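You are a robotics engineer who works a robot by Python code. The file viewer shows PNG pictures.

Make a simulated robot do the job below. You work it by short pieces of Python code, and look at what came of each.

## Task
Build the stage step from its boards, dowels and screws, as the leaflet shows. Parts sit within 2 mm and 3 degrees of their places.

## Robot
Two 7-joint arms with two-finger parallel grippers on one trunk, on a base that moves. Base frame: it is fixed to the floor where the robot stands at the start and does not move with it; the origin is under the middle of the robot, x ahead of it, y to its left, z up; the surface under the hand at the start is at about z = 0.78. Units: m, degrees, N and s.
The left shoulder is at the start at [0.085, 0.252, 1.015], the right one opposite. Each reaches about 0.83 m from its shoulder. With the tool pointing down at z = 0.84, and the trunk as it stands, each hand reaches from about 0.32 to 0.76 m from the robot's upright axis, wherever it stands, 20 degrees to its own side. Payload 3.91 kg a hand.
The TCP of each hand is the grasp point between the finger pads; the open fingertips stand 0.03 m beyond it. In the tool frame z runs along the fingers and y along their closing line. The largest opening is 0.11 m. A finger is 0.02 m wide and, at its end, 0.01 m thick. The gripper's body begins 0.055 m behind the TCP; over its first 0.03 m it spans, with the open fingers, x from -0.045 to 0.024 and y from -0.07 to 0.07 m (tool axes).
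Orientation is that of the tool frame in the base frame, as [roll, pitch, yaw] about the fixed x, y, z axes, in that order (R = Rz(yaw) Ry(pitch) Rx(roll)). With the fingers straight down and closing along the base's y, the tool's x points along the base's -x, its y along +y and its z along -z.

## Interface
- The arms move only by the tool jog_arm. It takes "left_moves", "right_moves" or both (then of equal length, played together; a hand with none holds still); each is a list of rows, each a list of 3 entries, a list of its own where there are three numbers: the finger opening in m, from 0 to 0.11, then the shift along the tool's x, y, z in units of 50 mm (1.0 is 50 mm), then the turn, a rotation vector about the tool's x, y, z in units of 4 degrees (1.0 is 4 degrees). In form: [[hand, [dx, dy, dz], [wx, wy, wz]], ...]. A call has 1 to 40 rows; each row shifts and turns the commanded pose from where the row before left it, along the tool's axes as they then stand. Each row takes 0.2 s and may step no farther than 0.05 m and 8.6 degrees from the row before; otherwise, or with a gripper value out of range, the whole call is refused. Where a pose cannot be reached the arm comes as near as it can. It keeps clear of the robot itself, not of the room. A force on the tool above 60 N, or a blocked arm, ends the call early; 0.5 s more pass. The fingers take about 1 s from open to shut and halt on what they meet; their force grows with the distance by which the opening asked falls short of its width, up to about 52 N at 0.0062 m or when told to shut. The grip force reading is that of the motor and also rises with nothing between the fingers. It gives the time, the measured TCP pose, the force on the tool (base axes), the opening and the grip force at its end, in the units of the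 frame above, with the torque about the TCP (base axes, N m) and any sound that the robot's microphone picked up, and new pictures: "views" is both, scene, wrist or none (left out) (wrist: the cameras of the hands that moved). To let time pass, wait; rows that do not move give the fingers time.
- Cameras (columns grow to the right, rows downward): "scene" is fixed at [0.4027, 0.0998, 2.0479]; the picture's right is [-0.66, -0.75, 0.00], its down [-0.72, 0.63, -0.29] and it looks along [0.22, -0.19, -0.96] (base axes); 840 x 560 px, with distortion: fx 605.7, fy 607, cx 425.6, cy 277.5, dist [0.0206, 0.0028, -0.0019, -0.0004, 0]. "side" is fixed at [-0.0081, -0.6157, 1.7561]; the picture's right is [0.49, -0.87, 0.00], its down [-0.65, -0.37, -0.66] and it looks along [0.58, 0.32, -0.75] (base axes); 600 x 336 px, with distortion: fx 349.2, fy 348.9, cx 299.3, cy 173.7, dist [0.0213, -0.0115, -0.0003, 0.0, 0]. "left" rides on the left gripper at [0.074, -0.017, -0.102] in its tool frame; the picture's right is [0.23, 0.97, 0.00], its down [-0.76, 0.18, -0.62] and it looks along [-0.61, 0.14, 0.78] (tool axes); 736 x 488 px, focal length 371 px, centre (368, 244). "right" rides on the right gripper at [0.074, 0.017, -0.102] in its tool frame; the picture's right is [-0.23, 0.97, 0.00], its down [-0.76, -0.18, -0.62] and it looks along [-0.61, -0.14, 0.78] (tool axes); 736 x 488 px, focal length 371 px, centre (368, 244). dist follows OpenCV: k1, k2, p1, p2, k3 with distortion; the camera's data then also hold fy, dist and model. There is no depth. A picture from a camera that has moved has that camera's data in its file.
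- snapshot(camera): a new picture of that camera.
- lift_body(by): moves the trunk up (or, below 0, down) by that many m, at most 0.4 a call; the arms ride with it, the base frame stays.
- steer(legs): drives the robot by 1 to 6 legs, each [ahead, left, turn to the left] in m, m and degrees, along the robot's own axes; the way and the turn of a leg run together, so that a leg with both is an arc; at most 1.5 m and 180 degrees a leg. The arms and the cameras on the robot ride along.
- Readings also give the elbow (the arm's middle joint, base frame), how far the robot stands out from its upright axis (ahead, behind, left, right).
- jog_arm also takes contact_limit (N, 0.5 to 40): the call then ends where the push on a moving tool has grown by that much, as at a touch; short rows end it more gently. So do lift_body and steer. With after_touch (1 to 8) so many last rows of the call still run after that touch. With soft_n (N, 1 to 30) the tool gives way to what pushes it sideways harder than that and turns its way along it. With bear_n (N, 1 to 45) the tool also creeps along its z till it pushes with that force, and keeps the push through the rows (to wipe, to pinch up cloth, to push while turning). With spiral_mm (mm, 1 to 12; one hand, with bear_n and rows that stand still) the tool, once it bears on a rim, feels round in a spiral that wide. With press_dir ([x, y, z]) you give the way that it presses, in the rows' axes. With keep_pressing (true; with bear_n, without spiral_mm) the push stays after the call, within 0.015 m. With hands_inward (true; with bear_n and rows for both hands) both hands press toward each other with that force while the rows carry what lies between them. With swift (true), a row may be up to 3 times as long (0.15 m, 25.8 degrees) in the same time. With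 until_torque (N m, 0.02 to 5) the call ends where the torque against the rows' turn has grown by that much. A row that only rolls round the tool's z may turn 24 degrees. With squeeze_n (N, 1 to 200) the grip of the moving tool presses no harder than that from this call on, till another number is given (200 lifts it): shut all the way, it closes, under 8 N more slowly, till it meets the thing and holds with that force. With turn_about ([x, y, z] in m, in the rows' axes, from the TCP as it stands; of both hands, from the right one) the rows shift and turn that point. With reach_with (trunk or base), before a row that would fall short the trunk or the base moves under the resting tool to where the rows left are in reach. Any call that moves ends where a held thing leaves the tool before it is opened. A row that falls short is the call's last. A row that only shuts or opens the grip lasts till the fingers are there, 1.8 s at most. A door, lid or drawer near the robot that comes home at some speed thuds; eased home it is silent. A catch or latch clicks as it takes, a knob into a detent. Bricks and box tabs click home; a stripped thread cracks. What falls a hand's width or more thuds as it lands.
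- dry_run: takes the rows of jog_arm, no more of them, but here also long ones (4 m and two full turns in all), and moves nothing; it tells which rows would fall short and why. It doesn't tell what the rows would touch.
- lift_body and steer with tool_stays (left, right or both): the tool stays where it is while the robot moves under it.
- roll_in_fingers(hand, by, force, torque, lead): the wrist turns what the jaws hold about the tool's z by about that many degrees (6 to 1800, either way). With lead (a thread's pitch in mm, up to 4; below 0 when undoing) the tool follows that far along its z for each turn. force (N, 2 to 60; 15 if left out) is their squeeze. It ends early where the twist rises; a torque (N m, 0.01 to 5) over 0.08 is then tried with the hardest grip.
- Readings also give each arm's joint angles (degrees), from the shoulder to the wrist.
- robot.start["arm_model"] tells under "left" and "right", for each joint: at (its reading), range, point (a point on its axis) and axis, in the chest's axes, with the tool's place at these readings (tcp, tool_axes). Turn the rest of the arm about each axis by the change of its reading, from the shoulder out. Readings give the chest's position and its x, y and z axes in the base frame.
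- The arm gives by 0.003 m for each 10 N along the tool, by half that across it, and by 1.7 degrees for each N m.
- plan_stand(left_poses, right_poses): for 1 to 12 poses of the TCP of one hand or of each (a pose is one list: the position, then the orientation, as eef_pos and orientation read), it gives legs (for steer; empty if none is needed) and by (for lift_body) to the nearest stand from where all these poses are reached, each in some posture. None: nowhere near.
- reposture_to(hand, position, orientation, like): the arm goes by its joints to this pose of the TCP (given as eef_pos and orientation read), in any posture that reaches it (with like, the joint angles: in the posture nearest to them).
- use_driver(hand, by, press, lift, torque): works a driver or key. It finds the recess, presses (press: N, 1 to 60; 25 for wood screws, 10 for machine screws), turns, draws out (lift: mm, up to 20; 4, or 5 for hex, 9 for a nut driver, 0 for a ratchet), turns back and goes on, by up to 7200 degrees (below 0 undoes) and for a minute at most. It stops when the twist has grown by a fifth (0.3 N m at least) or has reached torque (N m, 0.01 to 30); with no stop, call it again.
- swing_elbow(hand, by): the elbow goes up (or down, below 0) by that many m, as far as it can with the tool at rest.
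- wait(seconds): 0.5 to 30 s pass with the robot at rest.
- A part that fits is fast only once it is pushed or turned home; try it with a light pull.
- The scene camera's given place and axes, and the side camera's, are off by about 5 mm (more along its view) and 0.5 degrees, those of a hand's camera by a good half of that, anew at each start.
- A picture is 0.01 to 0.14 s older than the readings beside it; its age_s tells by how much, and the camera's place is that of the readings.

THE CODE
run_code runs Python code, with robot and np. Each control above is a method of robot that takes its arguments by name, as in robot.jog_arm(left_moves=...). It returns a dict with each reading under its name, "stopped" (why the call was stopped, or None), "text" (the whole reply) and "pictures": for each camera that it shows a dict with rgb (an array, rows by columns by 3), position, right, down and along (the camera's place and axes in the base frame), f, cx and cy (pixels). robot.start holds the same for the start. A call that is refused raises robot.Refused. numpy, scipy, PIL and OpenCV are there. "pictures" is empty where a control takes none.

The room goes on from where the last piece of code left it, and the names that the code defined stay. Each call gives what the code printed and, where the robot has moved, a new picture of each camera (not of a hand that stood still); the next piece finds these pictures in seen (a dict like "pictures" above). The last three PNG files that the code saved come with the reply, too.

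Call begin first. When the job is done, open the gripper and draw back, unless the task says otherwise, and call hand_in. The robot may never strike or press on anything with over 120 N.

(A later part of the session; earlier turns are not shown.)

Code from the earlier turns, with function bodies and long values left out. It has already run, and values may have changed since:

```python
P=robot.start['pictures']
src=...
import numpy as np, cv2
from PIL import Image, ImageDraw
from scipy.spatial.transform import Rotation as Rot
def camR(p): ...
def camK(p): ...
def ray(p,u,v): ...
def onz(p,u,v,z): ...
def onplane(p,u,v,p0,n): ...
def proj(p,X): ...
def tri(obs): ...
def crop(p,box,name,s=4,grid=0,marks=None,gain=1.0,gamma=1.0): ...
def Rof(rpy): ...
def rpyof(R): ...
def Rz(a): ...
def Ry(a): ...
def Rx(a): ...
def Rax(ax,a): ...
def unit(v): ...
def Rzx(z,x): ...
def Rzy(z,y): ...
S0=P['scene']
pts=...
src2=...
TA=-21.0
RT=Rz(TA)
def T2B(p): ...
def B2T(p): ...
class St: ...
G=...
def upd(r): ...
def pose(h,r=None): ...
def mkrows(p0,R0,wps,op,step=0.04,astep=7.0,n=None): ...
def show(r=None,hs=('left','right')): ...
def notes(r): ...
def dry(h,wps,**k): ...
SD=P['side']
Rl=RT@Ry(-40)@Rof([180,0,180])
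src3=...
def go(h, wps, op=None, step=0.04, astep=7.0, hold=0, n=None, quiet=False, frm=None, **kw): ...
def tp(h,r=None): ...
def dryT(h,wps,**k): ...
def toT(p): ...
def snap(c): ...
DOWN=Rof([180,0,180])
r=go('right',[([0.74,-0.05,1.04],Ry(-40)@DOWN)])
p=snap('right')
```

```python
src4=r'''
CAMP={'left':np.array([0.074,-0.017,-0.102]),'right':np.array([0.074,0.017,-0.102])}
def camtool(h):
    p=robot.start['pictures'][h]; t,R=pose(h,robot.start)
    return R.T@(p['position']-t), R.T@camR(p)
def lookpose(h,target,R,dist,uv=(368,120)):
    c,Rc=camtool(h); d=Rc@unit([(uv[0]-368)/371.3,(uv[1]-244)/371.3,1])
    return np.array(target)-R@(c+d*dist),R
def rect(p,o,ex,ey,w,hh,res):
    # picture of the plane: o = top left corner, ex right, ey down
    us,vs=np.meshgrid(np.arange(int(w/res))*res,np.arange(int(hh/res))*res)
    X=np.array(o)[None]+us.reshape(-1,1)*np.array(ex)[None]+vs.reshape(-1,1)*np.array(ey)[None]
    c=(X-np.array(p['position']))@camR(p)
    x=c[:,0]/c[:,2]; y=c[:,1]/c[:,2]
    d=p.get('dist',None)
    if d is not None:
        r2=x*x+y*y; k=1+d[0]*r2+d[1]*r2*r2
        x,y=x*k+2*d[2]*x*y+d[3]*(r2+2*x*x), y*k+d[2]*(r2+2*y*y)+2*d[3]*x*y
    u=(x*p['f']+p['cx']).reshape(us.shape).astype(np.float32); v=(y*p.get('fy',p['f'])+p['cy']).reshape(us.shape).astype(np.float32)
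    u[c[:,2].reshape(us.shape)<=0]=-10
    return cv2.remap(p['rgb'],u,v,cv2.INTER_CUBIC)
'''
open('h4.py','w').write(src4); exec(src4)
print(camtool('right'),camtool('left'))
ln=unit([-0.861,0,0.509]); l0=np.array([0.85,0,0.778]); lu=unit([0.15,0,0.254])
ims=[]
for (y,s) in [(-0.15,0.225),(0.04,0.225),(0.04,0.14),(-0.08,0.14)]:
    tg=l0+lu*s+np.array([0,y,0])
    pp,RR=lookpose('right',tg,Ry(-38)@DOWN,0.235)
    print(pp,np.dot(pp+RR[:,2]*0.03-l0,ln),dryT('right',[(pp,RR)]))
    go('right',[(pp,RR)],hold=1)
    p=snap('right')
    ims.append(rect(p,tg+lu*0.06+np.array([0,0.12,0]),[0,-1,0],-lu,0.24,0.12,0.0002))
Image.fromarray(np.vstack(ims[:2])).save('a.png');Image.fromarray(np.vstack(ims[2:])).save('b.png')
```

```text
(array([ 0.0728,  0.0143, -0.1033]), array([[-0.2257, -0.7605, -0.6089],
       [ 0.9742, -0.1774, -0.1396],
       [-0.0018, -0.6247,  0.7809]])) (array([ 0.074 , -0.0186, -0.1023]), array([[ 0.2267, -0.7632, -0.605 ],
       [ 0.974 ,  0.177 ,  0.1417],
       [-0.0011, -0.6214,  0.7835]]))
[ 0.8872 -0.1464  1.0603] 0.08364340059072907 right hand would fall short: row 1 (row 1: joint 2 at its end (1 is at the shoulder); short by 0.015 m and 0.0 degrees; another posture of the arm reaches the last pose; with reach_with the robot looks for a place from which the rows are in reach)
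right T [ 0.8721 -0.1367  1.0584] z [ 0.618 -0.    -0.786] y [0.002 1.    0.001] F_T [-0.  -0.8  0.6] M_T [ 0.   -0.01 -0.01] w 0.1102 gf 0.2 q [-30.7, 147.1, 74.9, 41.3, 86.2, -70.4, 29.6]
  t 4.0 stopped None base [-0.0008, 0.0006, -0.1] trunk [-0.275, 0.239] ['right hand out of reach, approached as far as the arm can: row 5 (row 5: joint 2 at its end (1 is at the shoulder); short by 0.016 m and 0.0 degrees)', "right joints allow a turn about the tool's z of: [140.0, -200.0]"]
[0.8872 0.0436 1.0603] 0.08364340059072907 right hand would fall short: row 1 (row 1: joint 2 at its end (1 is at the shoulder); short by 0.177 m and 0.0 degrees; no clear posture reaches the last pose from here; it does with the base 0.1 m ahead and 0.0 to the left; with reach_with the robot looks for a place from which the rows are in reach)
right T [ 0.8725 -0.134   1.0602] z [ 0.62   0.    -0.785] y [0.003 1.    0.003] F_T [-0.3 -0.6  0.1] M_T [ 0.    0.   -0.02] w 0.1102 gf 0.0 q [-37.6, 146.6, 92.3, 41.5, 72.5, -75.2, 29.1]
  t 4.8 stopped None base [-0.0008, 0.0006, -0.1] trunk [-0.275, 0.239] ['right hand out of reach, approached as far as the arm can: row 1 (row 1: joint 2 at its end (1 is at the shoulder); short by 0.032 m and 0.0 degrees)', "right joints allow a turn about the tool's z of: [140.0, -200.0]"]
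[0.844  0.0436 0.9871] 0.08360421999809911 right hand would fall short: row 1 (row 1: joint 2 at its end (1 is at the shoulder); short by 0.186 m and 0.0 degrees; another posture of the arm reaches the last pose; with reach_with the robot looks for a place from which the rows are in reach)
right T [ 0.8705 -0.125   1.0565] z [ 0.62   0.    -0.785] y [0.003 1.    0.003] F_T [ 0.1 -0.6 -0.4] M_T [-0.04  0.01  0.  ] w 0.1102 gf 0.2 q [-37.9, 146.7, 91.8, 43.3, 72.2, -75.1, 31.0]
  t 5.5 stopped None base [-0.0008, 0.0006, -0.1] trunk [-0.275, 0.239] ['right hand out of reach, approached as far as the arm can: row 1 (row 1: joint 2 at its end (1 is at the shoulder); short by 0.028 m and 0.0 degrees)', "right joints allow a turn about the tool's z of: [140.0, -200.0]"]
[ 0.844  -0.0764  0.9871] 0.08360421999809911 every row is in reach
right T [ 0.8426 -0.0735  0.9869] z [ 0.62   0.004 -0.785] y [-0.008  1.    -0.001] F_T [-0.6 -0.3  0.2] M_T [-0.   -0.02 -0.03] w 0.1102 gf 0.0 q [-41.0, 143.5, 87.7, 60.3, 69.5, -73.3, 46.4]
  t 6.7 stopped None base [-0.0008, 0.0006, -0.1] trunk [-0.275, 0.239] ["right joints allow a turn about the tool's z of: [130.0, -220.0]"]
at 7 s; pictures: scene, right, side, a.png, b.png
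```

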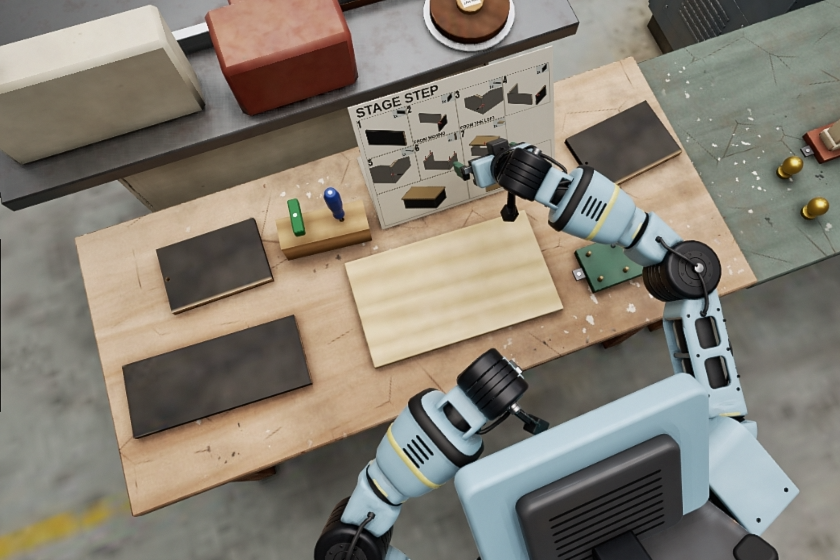

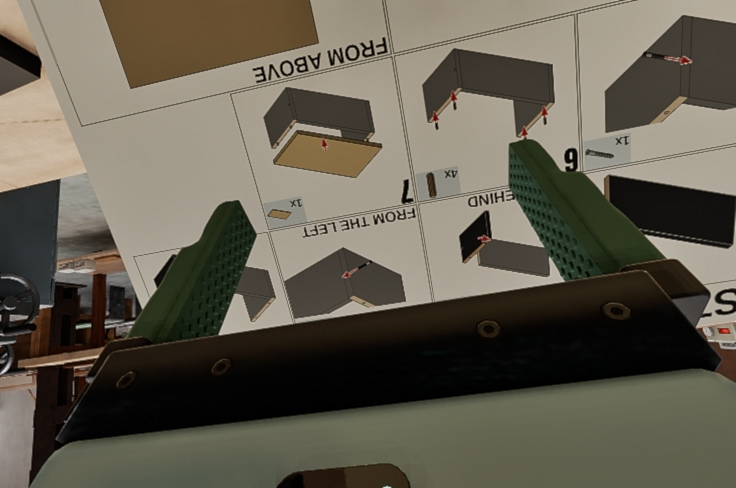

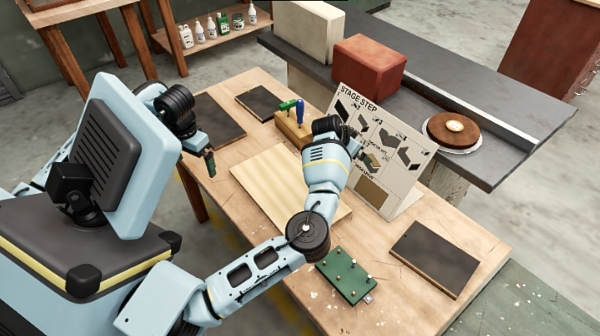

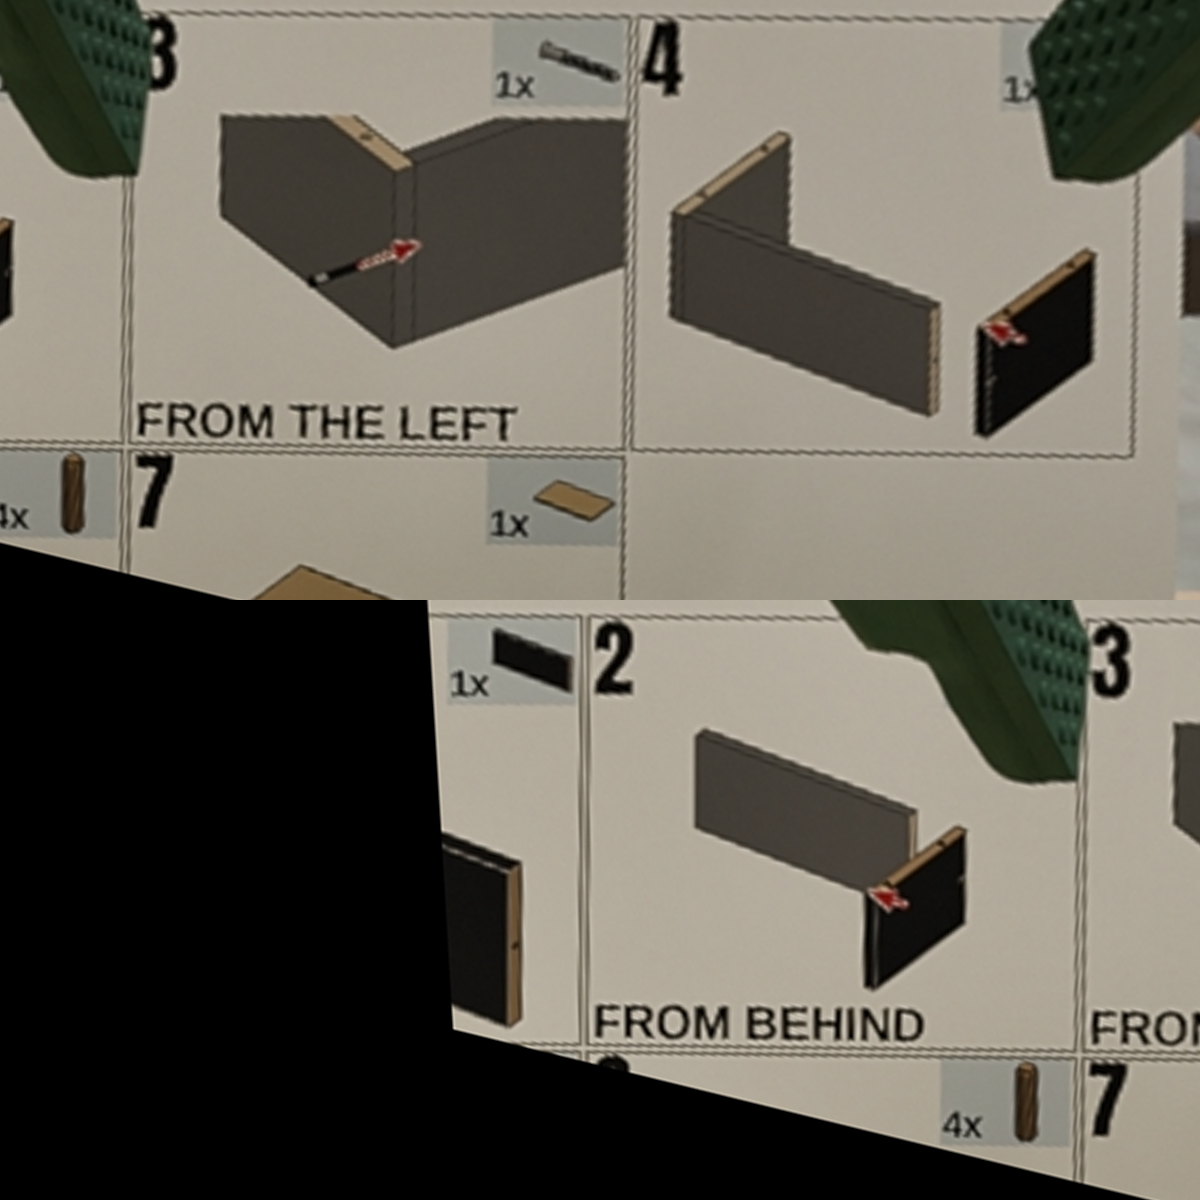

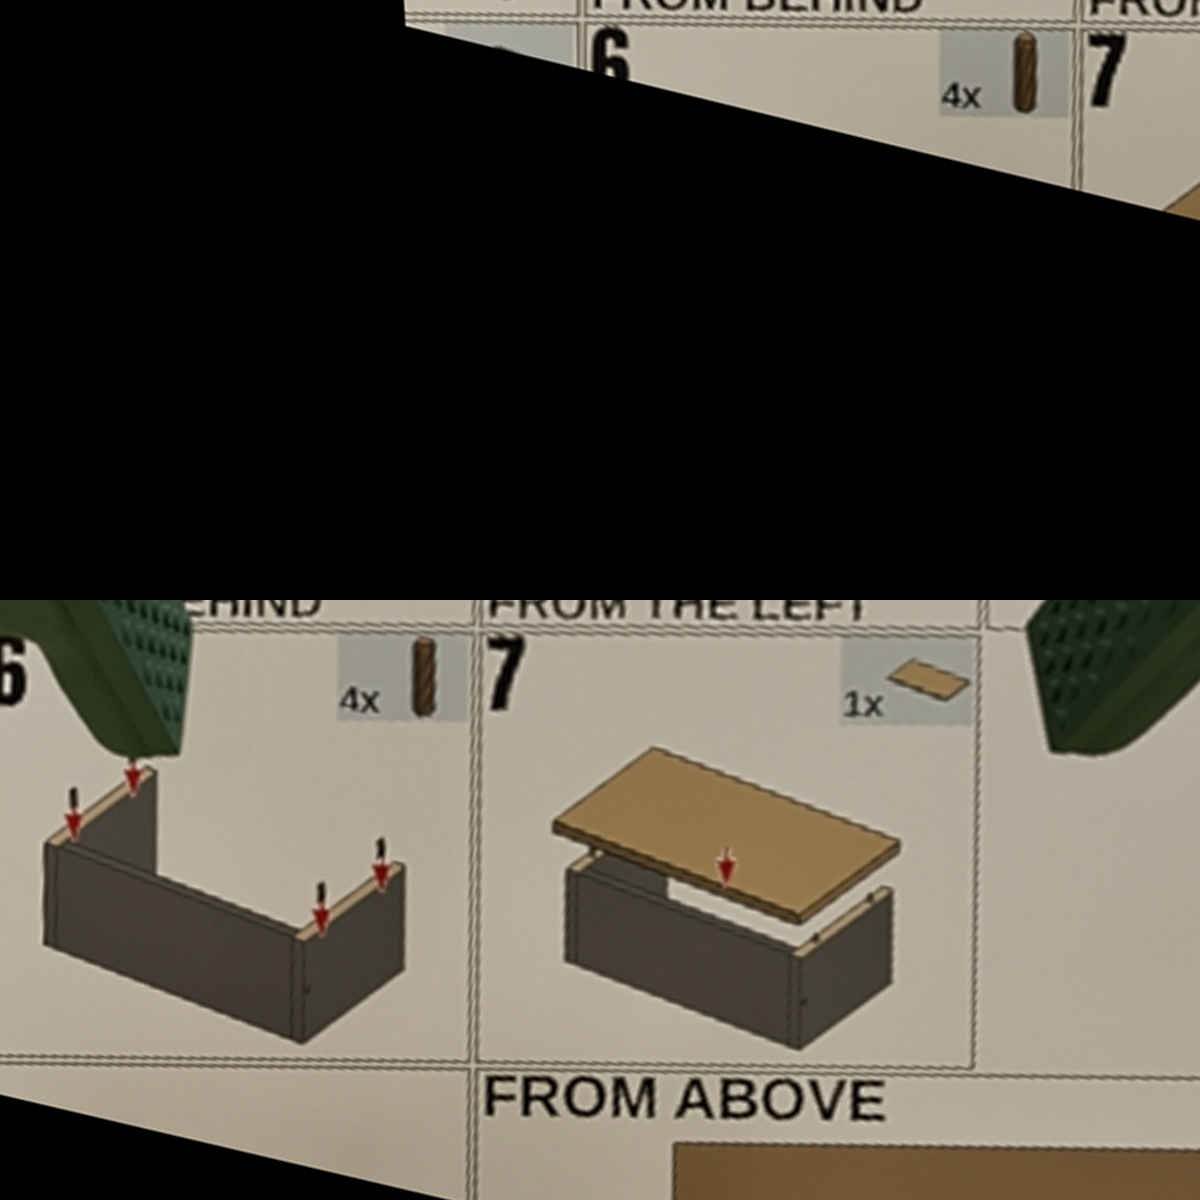

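```python
def gos(h,wps,**kw):
    t=dryT(h,wps,step=0.1,astep=15)
    if 'every row is in reach' not in t:
        print('NOT RUN:',t); raise RuntimeError('reach')
    return go(h,wps,**kw)
gos('right',[([0.76,-0.15,1.02],Ry(-25)@DOWN)])
pp,RR=lookpose('right',[0.60,-0.305,0.81],DOWN,0.24)
print(pp)
gos('right',[(pp,RR)],hold=2)
pA=snap('right')
pp,RR=lookpose('right',[0.82,-0.42,0.79],Ry(-10)@DOWN,0.27)
print(pp)
gos('right',[(pp,RR)],hold=2)
pB=snap('right')
crop(pA,(170,0,570,250),'a.png',3.5,20)
crop(pB,(100,0,640,280),'b.png',2.6,20)
```

```text
right T [ 0.7573 -0.1516  1.0176] z [ 0.427 -0.001 -0.904] y [0.002 1.    0.   ] F_T [-1.   0.5  0.5] M_T [-0.04  0.02  0.  ] w 0.1102 gf 0.1 q [-33.1, 129.2, 87.7, 76.6, 81.6, -89.7, 45.3]
  t 7.7 stopped None base [-0.0008, 0.0006, -0.1] trunk [-0.275, 0.239] ["right joints allow a turn about the tool's z of: [130.0, -210.0]"]
[ 0.592 -0.301  0.932]
right T [ 0.5913 -0.3022  0.9336] z [-0.007  0.002 -1.   ] y [0.002 1.    0.002] F_T [-1.   0.8 -1.3] M_T [ 0.01  0.04 -0.03] w 0.1102 gf 0.0 q [-28.8, 98.8, 80.8, 102.2, 97.7, -105.5, 42.8]
  t 9.5 stopped None base [-0.0008, 0.0006, -0.1] trunk [-0.275, 0.239] ['left_mean force: [0.17, 0.1, 0.0]', 'right_mean force: [-0.51, -0.07, -0.21]', "right joints allow a turn about the tool's z of: [130.0, -210.0]"]
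[ 0.7761 -0.4137  0.9347]
right T [ 0.7771 -0.4116  0.9335] z [ 0.172 -0.004 -0.985] y [ 0.002  1.    -0.003] F_T [-0.   0.1 -0.3] M_T [0.04 0.01 0.01] w 0.1102 gf 0.1 q [-36.3, 120.8, 76.0, 40.6, 94.1, -88.9, 1.7]
  t 11.3 stopped None base [-0.0008, 0.0006, -0.1] trunk [-0.275, 0.239] ['left_mean force: [-0.25, -0.01, 0.18]', 'right_mean force: [0.42, -0.66, 0.07]', "right joints allow a turn about the tool's z of: [170.0, -170.0]"]
at 11 s; pictures: scene, right, side, a.png, b.png
```

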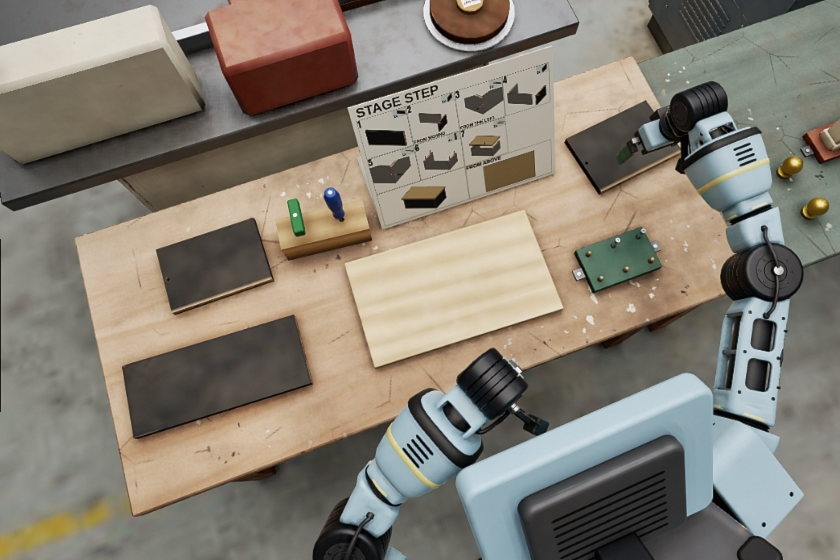

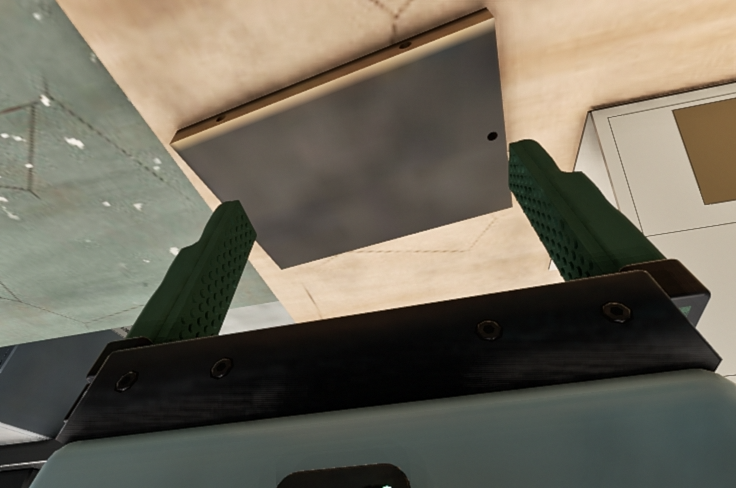

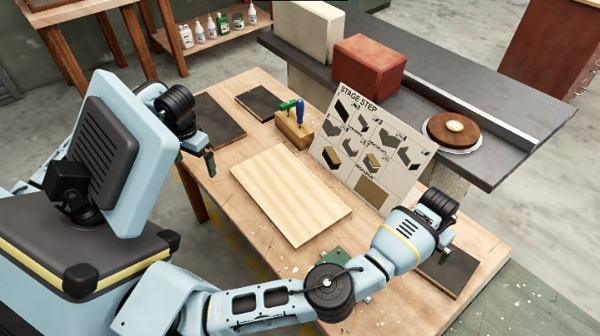

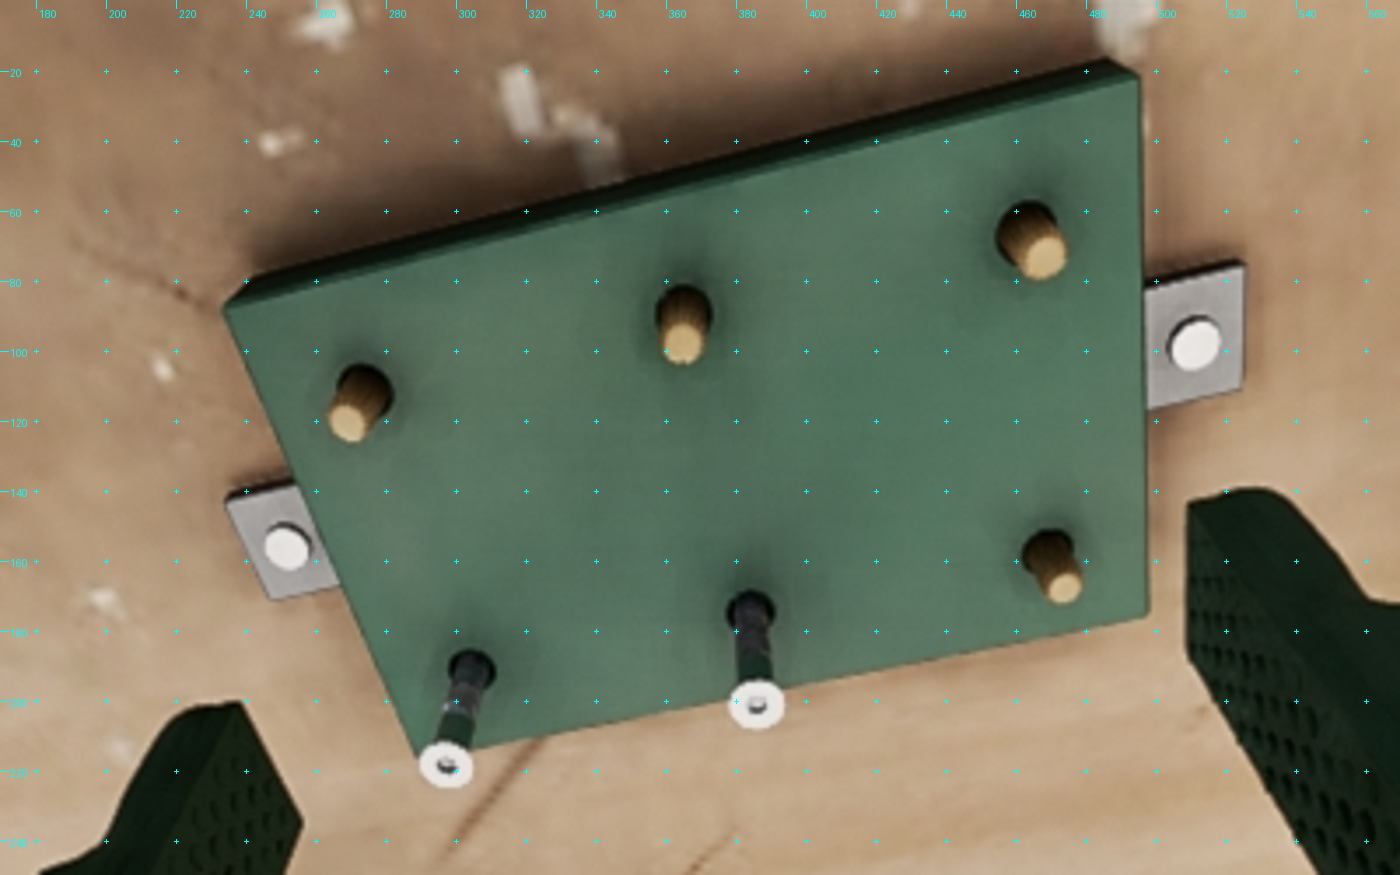

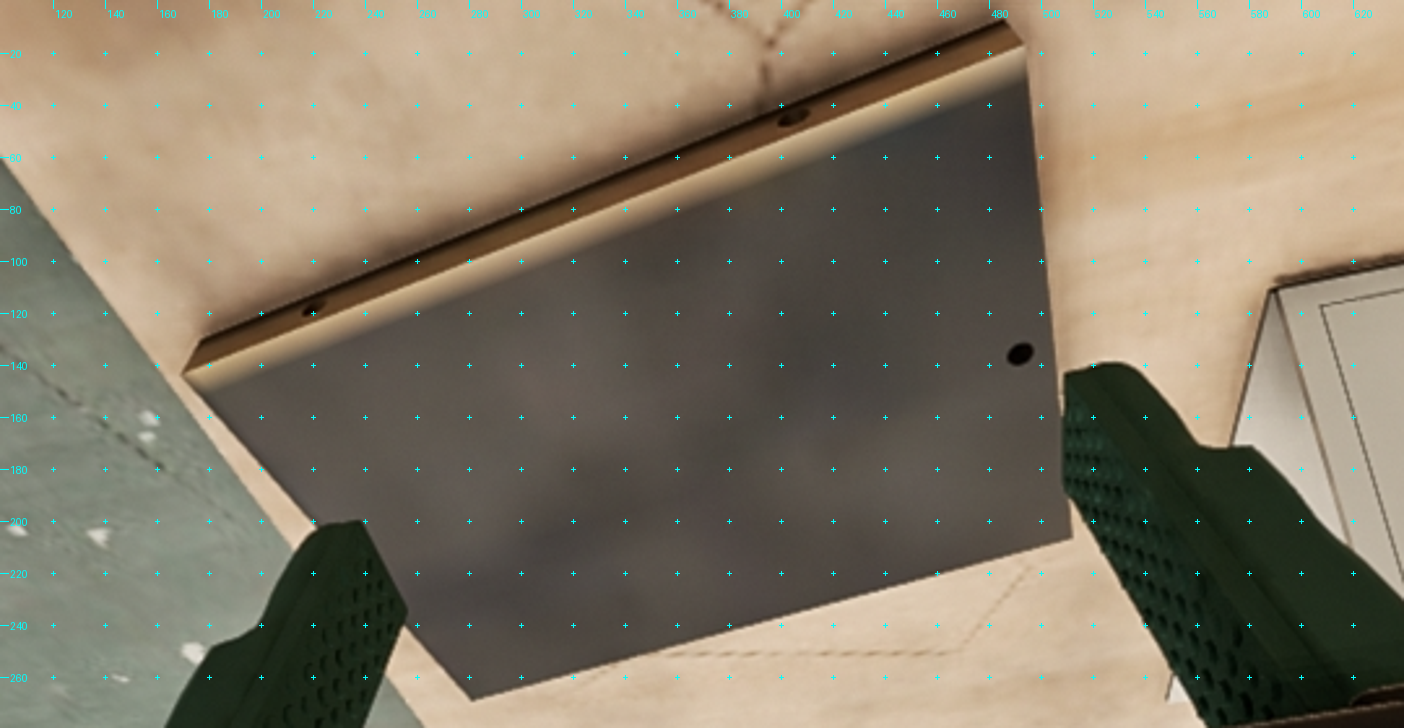

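```python
def shot(h):
    r=robot.snapshot(camera=h); p=toT(r['pictures'][h]); 
    if 'left_eef_pos' in r: upd(r)
    if h in('left','right'): p['tool']=tp(h); p['hand']=h
    return p
VR=[]
tg=np.array([0.60,-0.305,0.80])
for yaw,tilt,roll,dist in [(0,0,0,0.26),(0,-25,0,0.25),(45,0,0,0.26),(90,0,0,0.26),(130,0,0,0.27),(60,15,0,0.26),(0,10,15,0.26),(-45,0,0,0.26),(-80,0,0,0.26),(0,-10,-20,0.3)]:
    pp,RR=lookpose('right',tg,Rz(yaw)@Ry(tilt)@Rx(roll)@DOWN,dist)
    t=dryT('right',[(pp,RR)],step=0.1,astep=15)
    if 'every row' not in t or pp[2]<0.91: print('skip',yaw,tilt,pp,t); continue
    go('right',[(pp,RR)],hold=3,quiet=True)
    VR.append(shot('right')); print(yaw,tilt,roll,tp('right')[0]-pp,G.last['stopped'])
r=robot.snapshot(camera='right'); print(r.keys())
ims=[rect(p,[0.70,-0.18,0.80],[0,-1,0],[-1,0,0],0.25,0.2,0.0006) for p in VR]
while len(ims)%3: ims.append(ims[0]*0)
Image.fromarray(np.vstack([np.hstack(ims[i:i+3]) for i in range(0,len(ims),3)])).save('a.png')
```

```text
0 0 0 [-0.0003 -0.0005  0.001 ] None
0 -25 0 [ 0.0025  0.     -0.0005] None
45 0 0 [-0.0012  0.0005  0.0003] None
90 0 0 [0.0015 0.0004 0.0002] None
130 0 0 [-0.0017 -0.0015  0.0014] None
60 15 0 [-0.0014 -0.0001 -0.0018] None
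0 10 15 [0.0007 0.0008 0.0011] None
-45 0 0 [ 0.0021  0.0003 -0.0013] None
-80 0 0 [-0.0013 -0.0016  0.0004] None
0 -10 -20 [ 0.0001 -0.0009 -0.0001] None
dict_keys(['stopped', 'text', 'taken', 'pictures'])
at 34 s; pictures: scene, right, side, a.png
```

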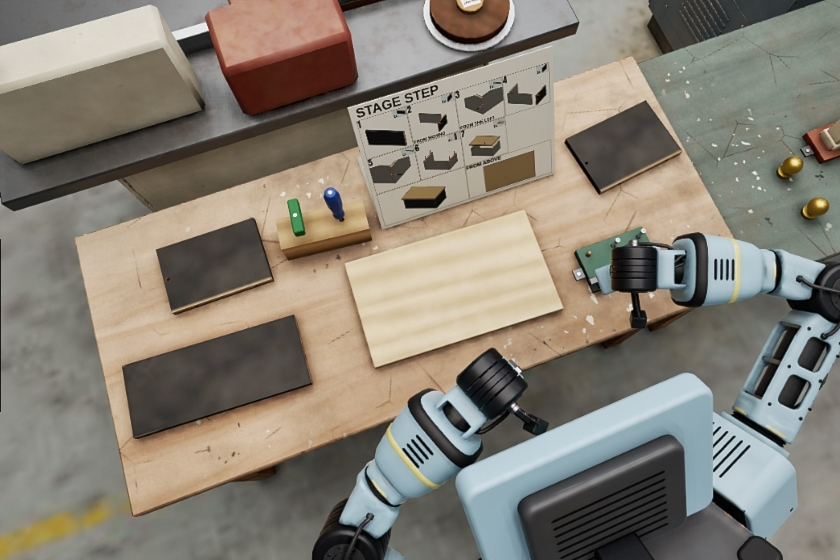

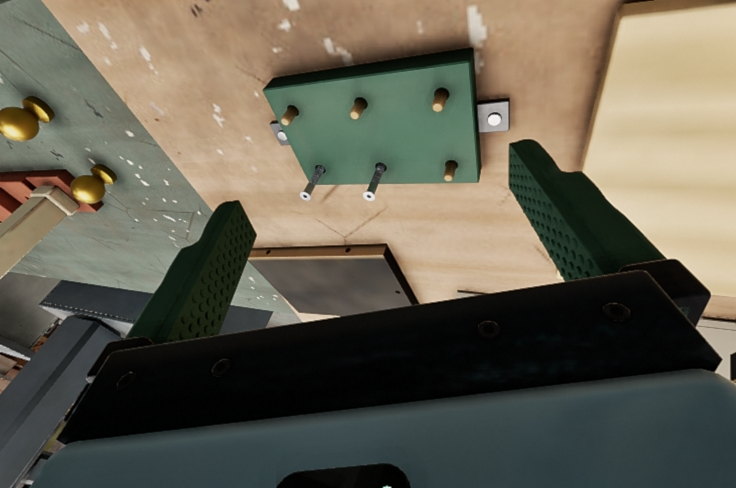

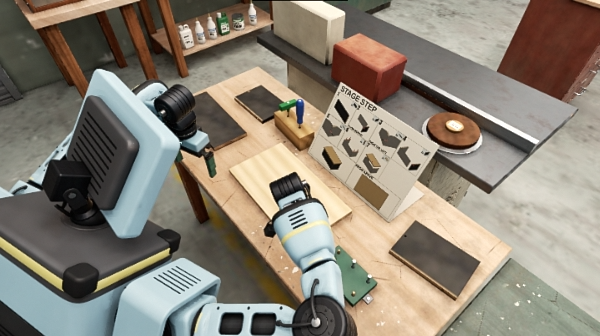

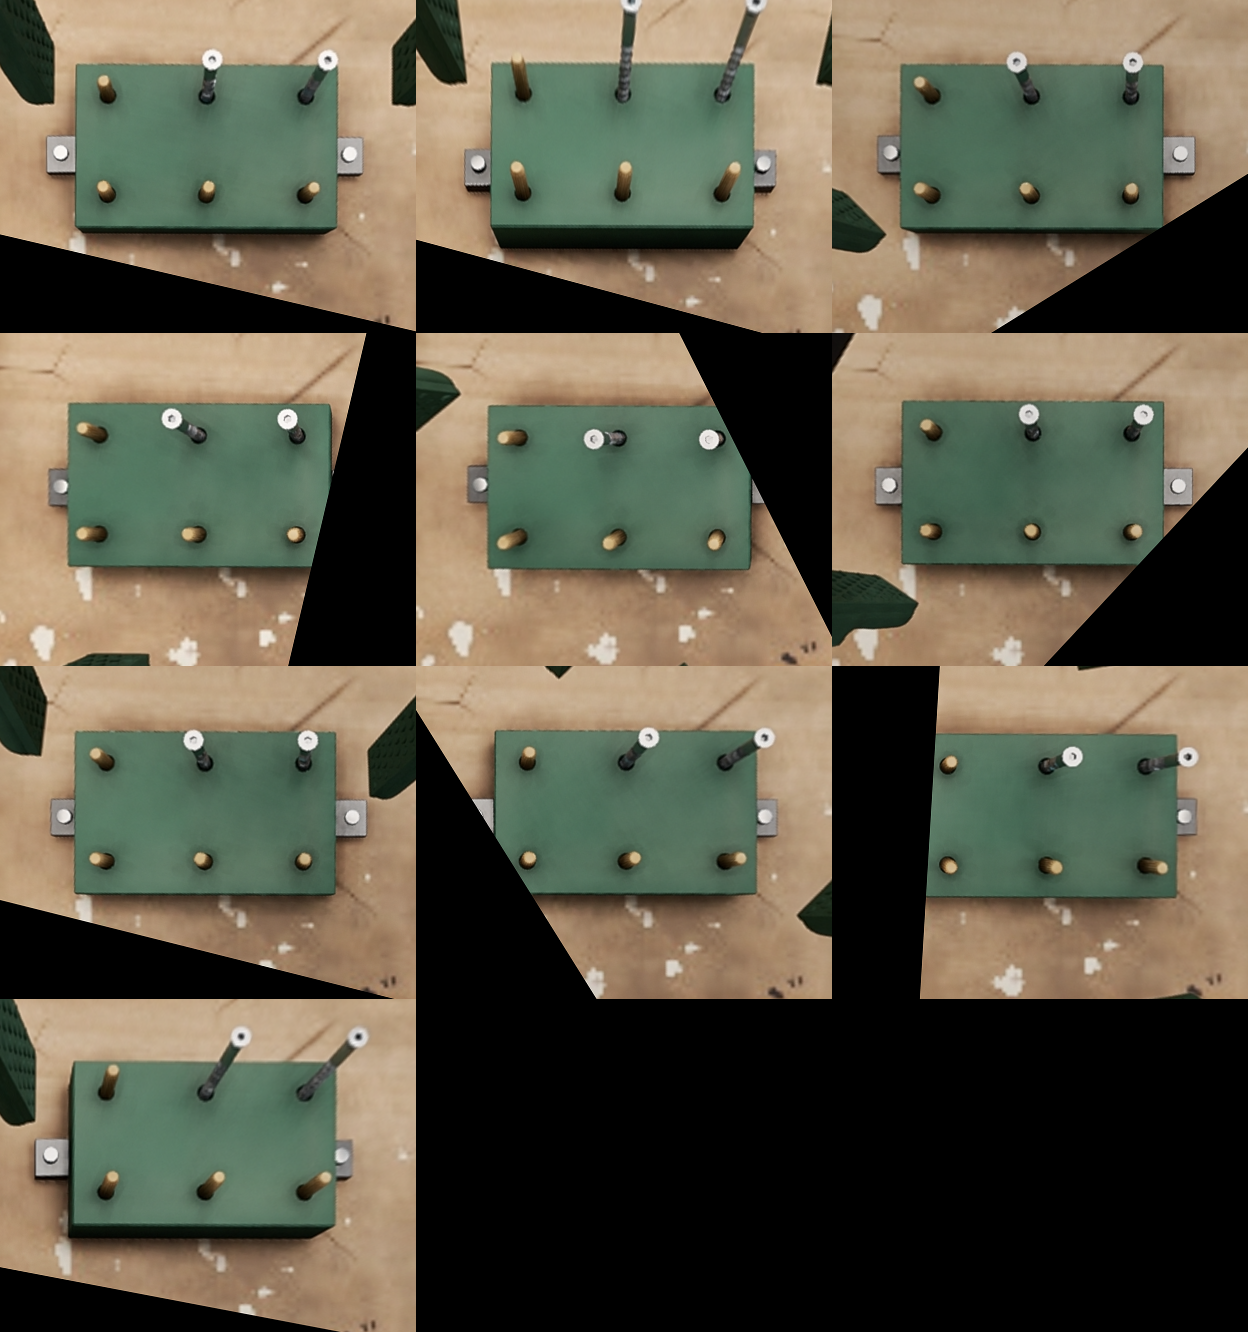

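```python
src5=r'''
from scipy.optimize import least_squares
from scipy import ndimage as ndi
import pickle
try: CAL
except NameError: CAL={}
def recal(p,cal=None):
    h=p['hand']; c,Rc,f=(cal or CAL[h])[:3]; t,R=p['tool']; q=dict(p)
    q['position']=t+R@c; M=R@Rc; q['right'],q['down'],q['along']=M[:,0],M[:,1],M[:,2]; q['f']=f
    q['cx']=367.5; q['cy']=243.5
    return q
def patch(p,X,size,res,ex=(0,-1,0),ey=(-1,0,0)):
    ex=np.array(ex,float);ey=np.array(ey,float); n=int(round(size/res))|1; hs=(n-1)/2*res
    return rect(p,np.array(X)-ex*hs-ey*hs,ex,ey,(n+.5)*res,(n+.5)*res,res)
def disc(p,X,dia,kind='white',ex=(0,-1,0),ey=(-1,0,0),size=None,dbg=None,tol=0.35):
    res=dia/50; size=size or dia*2.6
    a=patch(p,X,size,res,ex,ey).astype(float); n=a.shape[0]
    g={'white':a[...,2],'dark':-a.mean(2),'wood':a[...,0]}[kind]
    k=np.hypot(*np.mgrid[-25:26,-25:26])<=24; k2=(np.hypot(*np.mgrid[-34:35,-34:35])<=34)&(np.hypot(*np.mgrid[-34:35,-34:35])>=28)
    s=cv2.filter2D(g,-1,k/k.sum())-cv2.filter2D(g,-1,k2/k2.sum())
    m=np.zeros_like(s,bool); m[30:-30,30:-30]=True; s[~m]=-1e9
    i,j=np.unravel_index(np.argmax(s),s.shape)
    rr=np.hypot(*np.mgrid[-i:n-i,-j:n-j]); hi=np.median(g[(rr>12)&(rr<21)]); lo=np.median(g[(rr>29)&(rr<34)])
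    b=ndi.binary_fill_holes((g>(hi+lo)/2)&(rr<33)); lab,_=ndi.label(b)
    if lab[i,j]==0: return None
    b=lab==lab[i,j]; ci,cj=ndi.center_of_mass(b); d=2*np.sqrt(b.sum()/np.pi)*res
    if dbg is not None:
        aa=a.astype(np.uint8).copy(); aa[b^ndi.binary_erosion(b)]=(255,0,0); dbg.append(aa)
    if abs(d/dia-1)>tol or hi-lo<12: return None
    Y=np.array(X)+np.array(ex)*(cj-(n-1)/2)*res+np.array(ey)*(ci-(n-1)/2)*res
    return proj(p,Y)[0],d,Y
def match(p,pref,X,size=0.024,res=0.0003,search=0.007,ex=(0,-1,0),ey=(-1,0,0)):
    t=patch(pref,X,size,res,ex,ey); a=patch(p,X,size+2*search,res,ex,ey)
    if (a.max(2)==0).mean()>0.01 or (t.max(2)==0).mean()>0.01: return None
    s=cv2.matchTemplate(a.astype(np.float32).mean(2),t.astype(np.float32).mean(2),cv2.TM_CCOEFF_NORMED)
    i,j=np.unravel_index(np.argmax(s),s.shape)
    if s[i,j]<0.88 or min(i,j)==0 or max(i,j)==s.shape[0]-1: return None
    di=.5*(s[i-1,j]-s[i+1,j])/(s[i-1,j]-2*s[i,j]+s[i+1,j]); dj=.5*(s[i,j-1]-s[i,j+1])/(s[i,j-1]-2*s[i,j]+s[i,j+1])
    c=(s.shape[0]-1)/2; Y=np.array(X)+np.array(ex)*(j+dj-c)*res+np.array(ey)*(i+di-c)*res
    return proj(p,Y)[0],s[i,j],Y
def bundle(V,obs,X0,cal0,fitf=True,plane=None):
    c0,R0,f0=cal0; n=len(X0)
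    def un(x): return (c0+x[:3]*1e-3,R0@Rot.from_rotvec(x[3:6]*1e-2).as_matrix(),f0+(x[6] if fitf else 0)),X0+x[7:].reshape(n,3)*1e-3
    vi=np.array([o[0] for o in obs]); pi=np.array([o[1] for o in obs]); uv=np.array([o[2] for o in obs])
    Ts=np.array([v['tool'][0] for v in V]); Rs=np.array([v['tool'][1] for v in V])
    def res(x):
        (c,Rc,f),X=un(x); Y=np.einsum('nij,ni->nj',Rs[vi],X[pi]-Ts[vi]); Y=(Y-c)@Rc
        e=(Y[:,:2]/Y[:,2:]*f+[367.5,243.5]-uv).ravel()
        return np.r_[e,x[6]*0.05,x[7:]*1e-3]
    s=least_squares(res,np.zeros(7+3*n),loss='soft_l1',f_scale=0.4)
    cal,X=un(s.x); e=res(s.x)[:2*len(obs)].reshape(-1,2)
    cov=np.linalg.pinv(s.jac.T@s.jac)*np.mean(e**2)
    print('d cam mm',s.x[:3],'deg',np.degrees(s.x[3:6]*1e-2),'f',cal[2],'rms',np.sqrt(np.mean(e**2)),'med',np.median(np.abs(e)),'n',len(obs),'sd',np.sqrt(np.diag(cov))[:7])
    return cal,X,e
'''
open('h5.py','w').write(src5); exec(src5)
for h in('left','right'): CAL[h]=camtool(h)+(371.3,)
def rp(i,u,v): # px in montage tile -> obs
    return (VR[i],*proj(VR[i],[0.70-v*0.0006,-0.18-u*0.0006,0.80])[0])
init={'s1':[(0,212,60),(3,171,85),(8,240,90),(9,240,38)],'s2':[(0,327,60),(3,287,86),(8,356,90),(9,357,38)],'b1':[(0,60,152),(3,61,153),(9,50,155),(1,62,163)],'b2':[(0,349,154),(2,348,153),(7,348,150),(1,348,163)]}
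FX={k:tri([rp(*o) for o in v])[0] for k,v in init.items()}; print(FX)
def calib(V,h,FX,tabpts,iters=3,zt=0.78):
    names=list(FX); X=np.array([FX[k] for k in names]+[[x,y,zt] for x,y in tabpts])
    for it in range(iters):
        W=[recal(v) for v in V]; obs=[]
        for j in range(len(X)):
            oo=[]
            if j<len(names):
                for i,w in enumerate(W):
                    d=disc(w,X[j],0.010 if names[j][0]=='s' else 0.009,tol=0.15)
                    if d: oo.append((i,j,d[0]))
            else:
                best=[]
                for ri in range(len(W)):
                    o2=[]
                    for i,w in enumerate(W):
                        d=match(w,W[ri],X[j])
                        if d: o2.append((i,j,d[0]))
                    if len(o2)>len(best): best=o2
                oo=best
            if len(oo)>=3: obs+=oo
        CAL[h],X,e=bundle(V,obs,X,CAL[h])
    cnt=np.bincount([o[1] for o in obs],minlength=len(X))
    for j in range(len(X)): print(names[j] if j<len(names) else 'tab',X[j],cnt[j])
    print([np.sqrt(np.mean(e[[o[0]==i for o in obs]]**2)).round(2) for i in range(len(V))])
    return X
W=[recal(v) for v in VR]
a=rect(W[5],[0.75,-0.10,0.78],[0,-1,0],[-1,0,0],0.4,0.31,0.0005);b=rect(W[9],[0.75,-0.10,0.78],[0,-1,0],[-1,0,0],0.4,0.31,0.0005)
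Image.fromarray(np.hstack([a,b])).save('a.png')
```

```text
{'s1': array([ 0.638 , -0.3024,  0.8423]), 's2': array([ 0.6378, -0.3596,  0.8425]), 'b1': array([ 0.6106, -0.2126,  0.7928]), 'b2': array([ 0.6102, -0.3918,  0.7938])}
at 34 s; pictures: a.png
```

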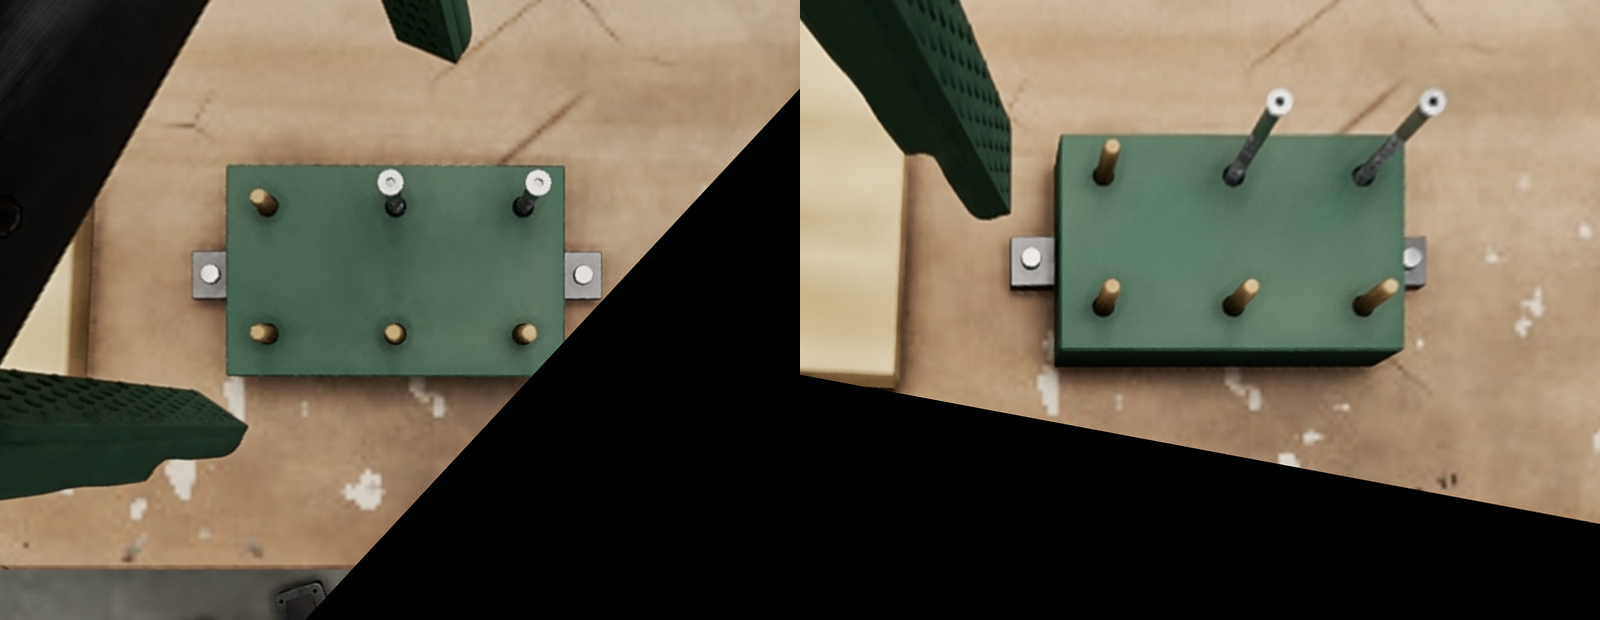

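```python
tabR=[(0.75-v*0.0005,-0.10-u*0.0005) for u,v in [(432,400),(305,408),(180,482),(363,490),(138,508),(195,122),(575,103),(510,437),(730,305),(690,255),(647,480),(540,10)]]
XR=calib(VR,'right',FX,tabR,iters=4,zt=0.785)
print(CAL['right'])
```

```text
d cam mm [ 13.8849   4.7593 -21.5881] deg [-0.1283 -0.3004  0.0813] f 370.50247503390256 rms 1.2785299834535309 med 0.4898803562733747 n 87 sd [ 8.0076  3.4819 20.0305  0.6113  1.144   1.3455  7.4187]
d cam mm [-4.1015 -1.4853 10.1299] deg [ 0.1154  0.1737 -0.2348] f 371.04769069770293 rms 1.7135973396083408 med 0.5008208195055204 n 103 sd [ 6.1821  3.4935 16.9307  0.7014  1.4702  1.7812  8.6414]
d cam mm [-0.2759  0.0478  0.7829] deg [ 0.0057 -0.0253  0.0021] f 371.4408065196246 rms 1.7766169819089992 med 0.5207495615450455 n 101 sd [ 7.0739  3.7164 18.6048  0.7359  1.5238  1.8231  9.1177]
d cam mm [ 0.4052  0.2198 -0.9038] deg [-0.0007 -0.0274  0.0156] f 371.63588513044704 rms 1.7764064402626487 med 0.5090217050440771 n 100 sd [ 6.2982  3.6996 17.0577  0.7233  1.5411  1.8303  9.2221]
s1 [ 0.6401 -0.3029  0.8386] 10
s2 [ 0.6401 -0.3651  0.8386] 10
b1 [ 0.6088 -0.209   0.7905] 9
b2 [ 0.608  -0.3972  0.7917] 9
tab [ 0.545  -0.3153  0.7817] 8
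tab [ 0.5386 -0.2532  0.7825] 5
tab [ 0.5009 -0.1887  0.7821] 4
tab [ 0.5044 -0.282   0.7823] 4
tab [ 0.4857 -0.1649  0.7828] 3
tab [ 0.6909 -0.1972  0.7812] 5
tab [ 0.7045 -0.3895  0.7817] 7
tab [ 0.5235 -0.3566  0.7807] 3
tab [ 0.5988 -0.4754  0.7815] 6
tab [ 0.6232 -0.4534  0.7814] 6
tab [ 0.5188 -0.423   0.7809] 5
tab [ 0.7545 -0.37    0.7816] 6
[np.float64(1.29), np.float64(0.51), np.float64(0.55), np.float64(1.25), np.float64(3.81), np.float64(0.91), np.float64(0.78), np.float64(2.93), np.float64(0.41), np.float64(0.38)]
(array([ 0.0827,  0.0178, -0.1149]), array([[-0.2258, -0.7609, -0.6083],
       [ 0.9742, -0.175 , -0.1427],
       [ 0.0021, -0.6248,  0.7808]]), np.float64(371.63588513044704))
at 34 s; pictures: none, as the robot has not moved
```

```python
for pp,RR in [([0.60,-0.40,0.95],DOWN),([0.60,-0.20,0.95],DOWN),([0.52,-0.30,0.93],DOWN),([0.55,-0.30,1.06],DOWN),([0.63,-0.32,0.895],DOWN),([0.58,-0.33,0.89],Rz(90)@DOWN),([0.58,-0.36,1.04],Rz(90)@DOWN)]:
    t=dryT('right',[(pp,RR)],step=0.1,astep=15)
    if 'every row' not in t: print('skip',pp,t); continue
    go('right',[(pp,RR)],hold=3,quiet=True)
    VR.append(shot('right')); print(tp('right')[0]-pp,G.last['stopped'],G.last['robot x, y, heading'])
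src6=r'''
def bundle(V,obs,X0,cal0,fitf=True,prior=None):
    c0,R0,f0=cal0; n=len(X0); cp=camtool(V[0]['hand'])[0]
    def un(x): return (c0+x[:3]*1e-3,R0@Rot.from_rotvec(x[3:6]*1e-2).as_matrix(),f0+(x[6] if fitf else 0)),X0+x[7:].reshape(n,3)*1e-3
    vi=np.array([o[0] for o in obs]); pi=np.array([o[1] for o in obs]); uv=np.array([o[2] for o in obs])
    Ts=np.array([v['tool'][0] for v in V]); Rs=np.array([v['tool'][1] for v in V])
    w=np.ones(len(obs))
    def raw(x):
        (c,Rc,f),X=un(x); Y=np.einsum('nij,ni->nj',Rs[vi],X[pi]-Ts[vi]); Y=(Y-c)@Rc
        return (Y[:,:2]/Y[:,2:]*f+[367.5,243.5]-uv)
    def res(x):
        return np.r_[(raw(x)*w[:,None]).ravel(),(f0+x[6]-371.3)*0.3,x[7:]*1e-3,(c0+x[:3]*1e-3-cp)*100]
    s=least_squares(res,np.zeros(7+3*n),loss='soft_l1',f_scale=0.4)
    w=(np.linalg.norm(raw(s.x),axis=1)<2.0)*1.0
    s=least_squares(res,s.x,loss='soft_l1',f_scale=0.6)
    cal,X=un(s.x); e=raw(s.x)*w[:,None]
    cov=np.linalg.pinv(s.jac.T@s.jac)*np.mean(e**2)
    print('cam',cal[0],'deg',np.degrees(s.x[3:6]*1e-2),'f',cal[2],'rms',np.sqrt(np.mean(e**2)),'n',len(obs),w.sum(),'sd',np.sqrt(np.diag(cov))[:7])
    return cal,X,e
'''
open('h6.py','w').write(src6); exec(src6)
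CAL['right']=camtool('right')+(371.3,)
XR=calib(VR,'right',FX,tabR,iters=3,zt=0.785)
print(CAL['right'])
```

```text
[-0.001   0.001   0.0002] None [-0.0008, 0.0006, -0.1]
[-0.0015 -0.0005 -0.0015] None [-0.0008, 0.0006, -0.1]
[0.002  0.0021 0.0008] None [-0.0008, 0.0006, -0.1]
[-0.0008 -0.0011 -0.0022] None [-0.0008, 0.0006, -0.1]
[ 0.0015 -0.0019 -0.0001] None [-0.0008, 0.0006, -0.1]
[-0.0014  0.0007  0.0011] None [-0.0008, 0.0006, -0.1]
[-0.0017  0.0011  0.0001] None [-0.0008, 0.0006, -0.1]
cam [ 0.0778  0.0159 -0.1054] deg [ 0.0847 -0.0893  0.018 ] f 369.79875978721503 rms 0.6614129869688622 n 162 144.0 sd [0.479  0.3692 0.9229 0.1354 0.1209 0.1237 1.2667]
cam [ 0.0778  0.0159 -0.1055] deg [ 0.0153 -0.0165  0.0116] f 369.9621563559838 rms 0.6752479150064148 n 168 149.0 sd [0.4764 0.3775 0.9141 0.136  0.1251 0.1263 1.2509]
cam [ 0.0779  0.0159 -0.1055] deg [ 0.0056 -0.0012  0.0015] f 370.1414925661213 rms 0.6668999566577096 n 168 148.0 sd [0.4689 0.3737 0.8916 0.1329 0.1239 0.1245 1.2148]
s1 [ 0.6389 -0.3029  0.8382] 16
s2 [ 0.6385 -0.3627  0.8383] 17
b1 [ 0.6097 -0.2114  0.7908] 16
b2 [ 0.6086 -0.3941  0.7915] 16
tab [ 0.5458 -0.3157  0.7827] 13
tab [ 0.5408 -0.2529  0.7816] 9
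tab [ 0.5054 -0.1907  0.7807] 6
tab [ 0.4978 -0.2807  0.783 ] 6
tab [ 0.4907 -0.1697  0.7843] 4
tab [ 0.6888 -0.1998  0.7822] 11
tab [ 0.7001 -0.3863  0.7828] 12
tab [ 0.5274 -0.3531  0.7819] 7
tab [ 0.5958 -0.4656  0.7835] 10
tab [ 0.6201 -0.4455  0.7834] 10
tab [ 0.5035 -0.4219  0.7827] 4
tab [ 0.7482 -0.3676  0.7821] 11
[np.float64(0.79), np.float64(0.43), np.float64(0.38), np.float64(0.75), np.float64(0.55), np.float64(0.79), np.float64(1.01), np.float64(0.63), np.float64(0.84), np.float64(0.64), np.float64(0.21), np.float64(0.32), np.float64(0.62), np.float64(0.84), np.float64(0.73), np.float64(0.53), np.float64(0.61)]
(array([ 0.0779,  0.0159, -0.1055]), array([[-0.2273, -0.7615, -0.6071],
       [ 0.9738, -0.1782, -0.1411],
       [-0.0007, -0.6232,  0.782 ]]), np.float64(370.1414925661213))
at 47 s; pictures: scene, right, side
```

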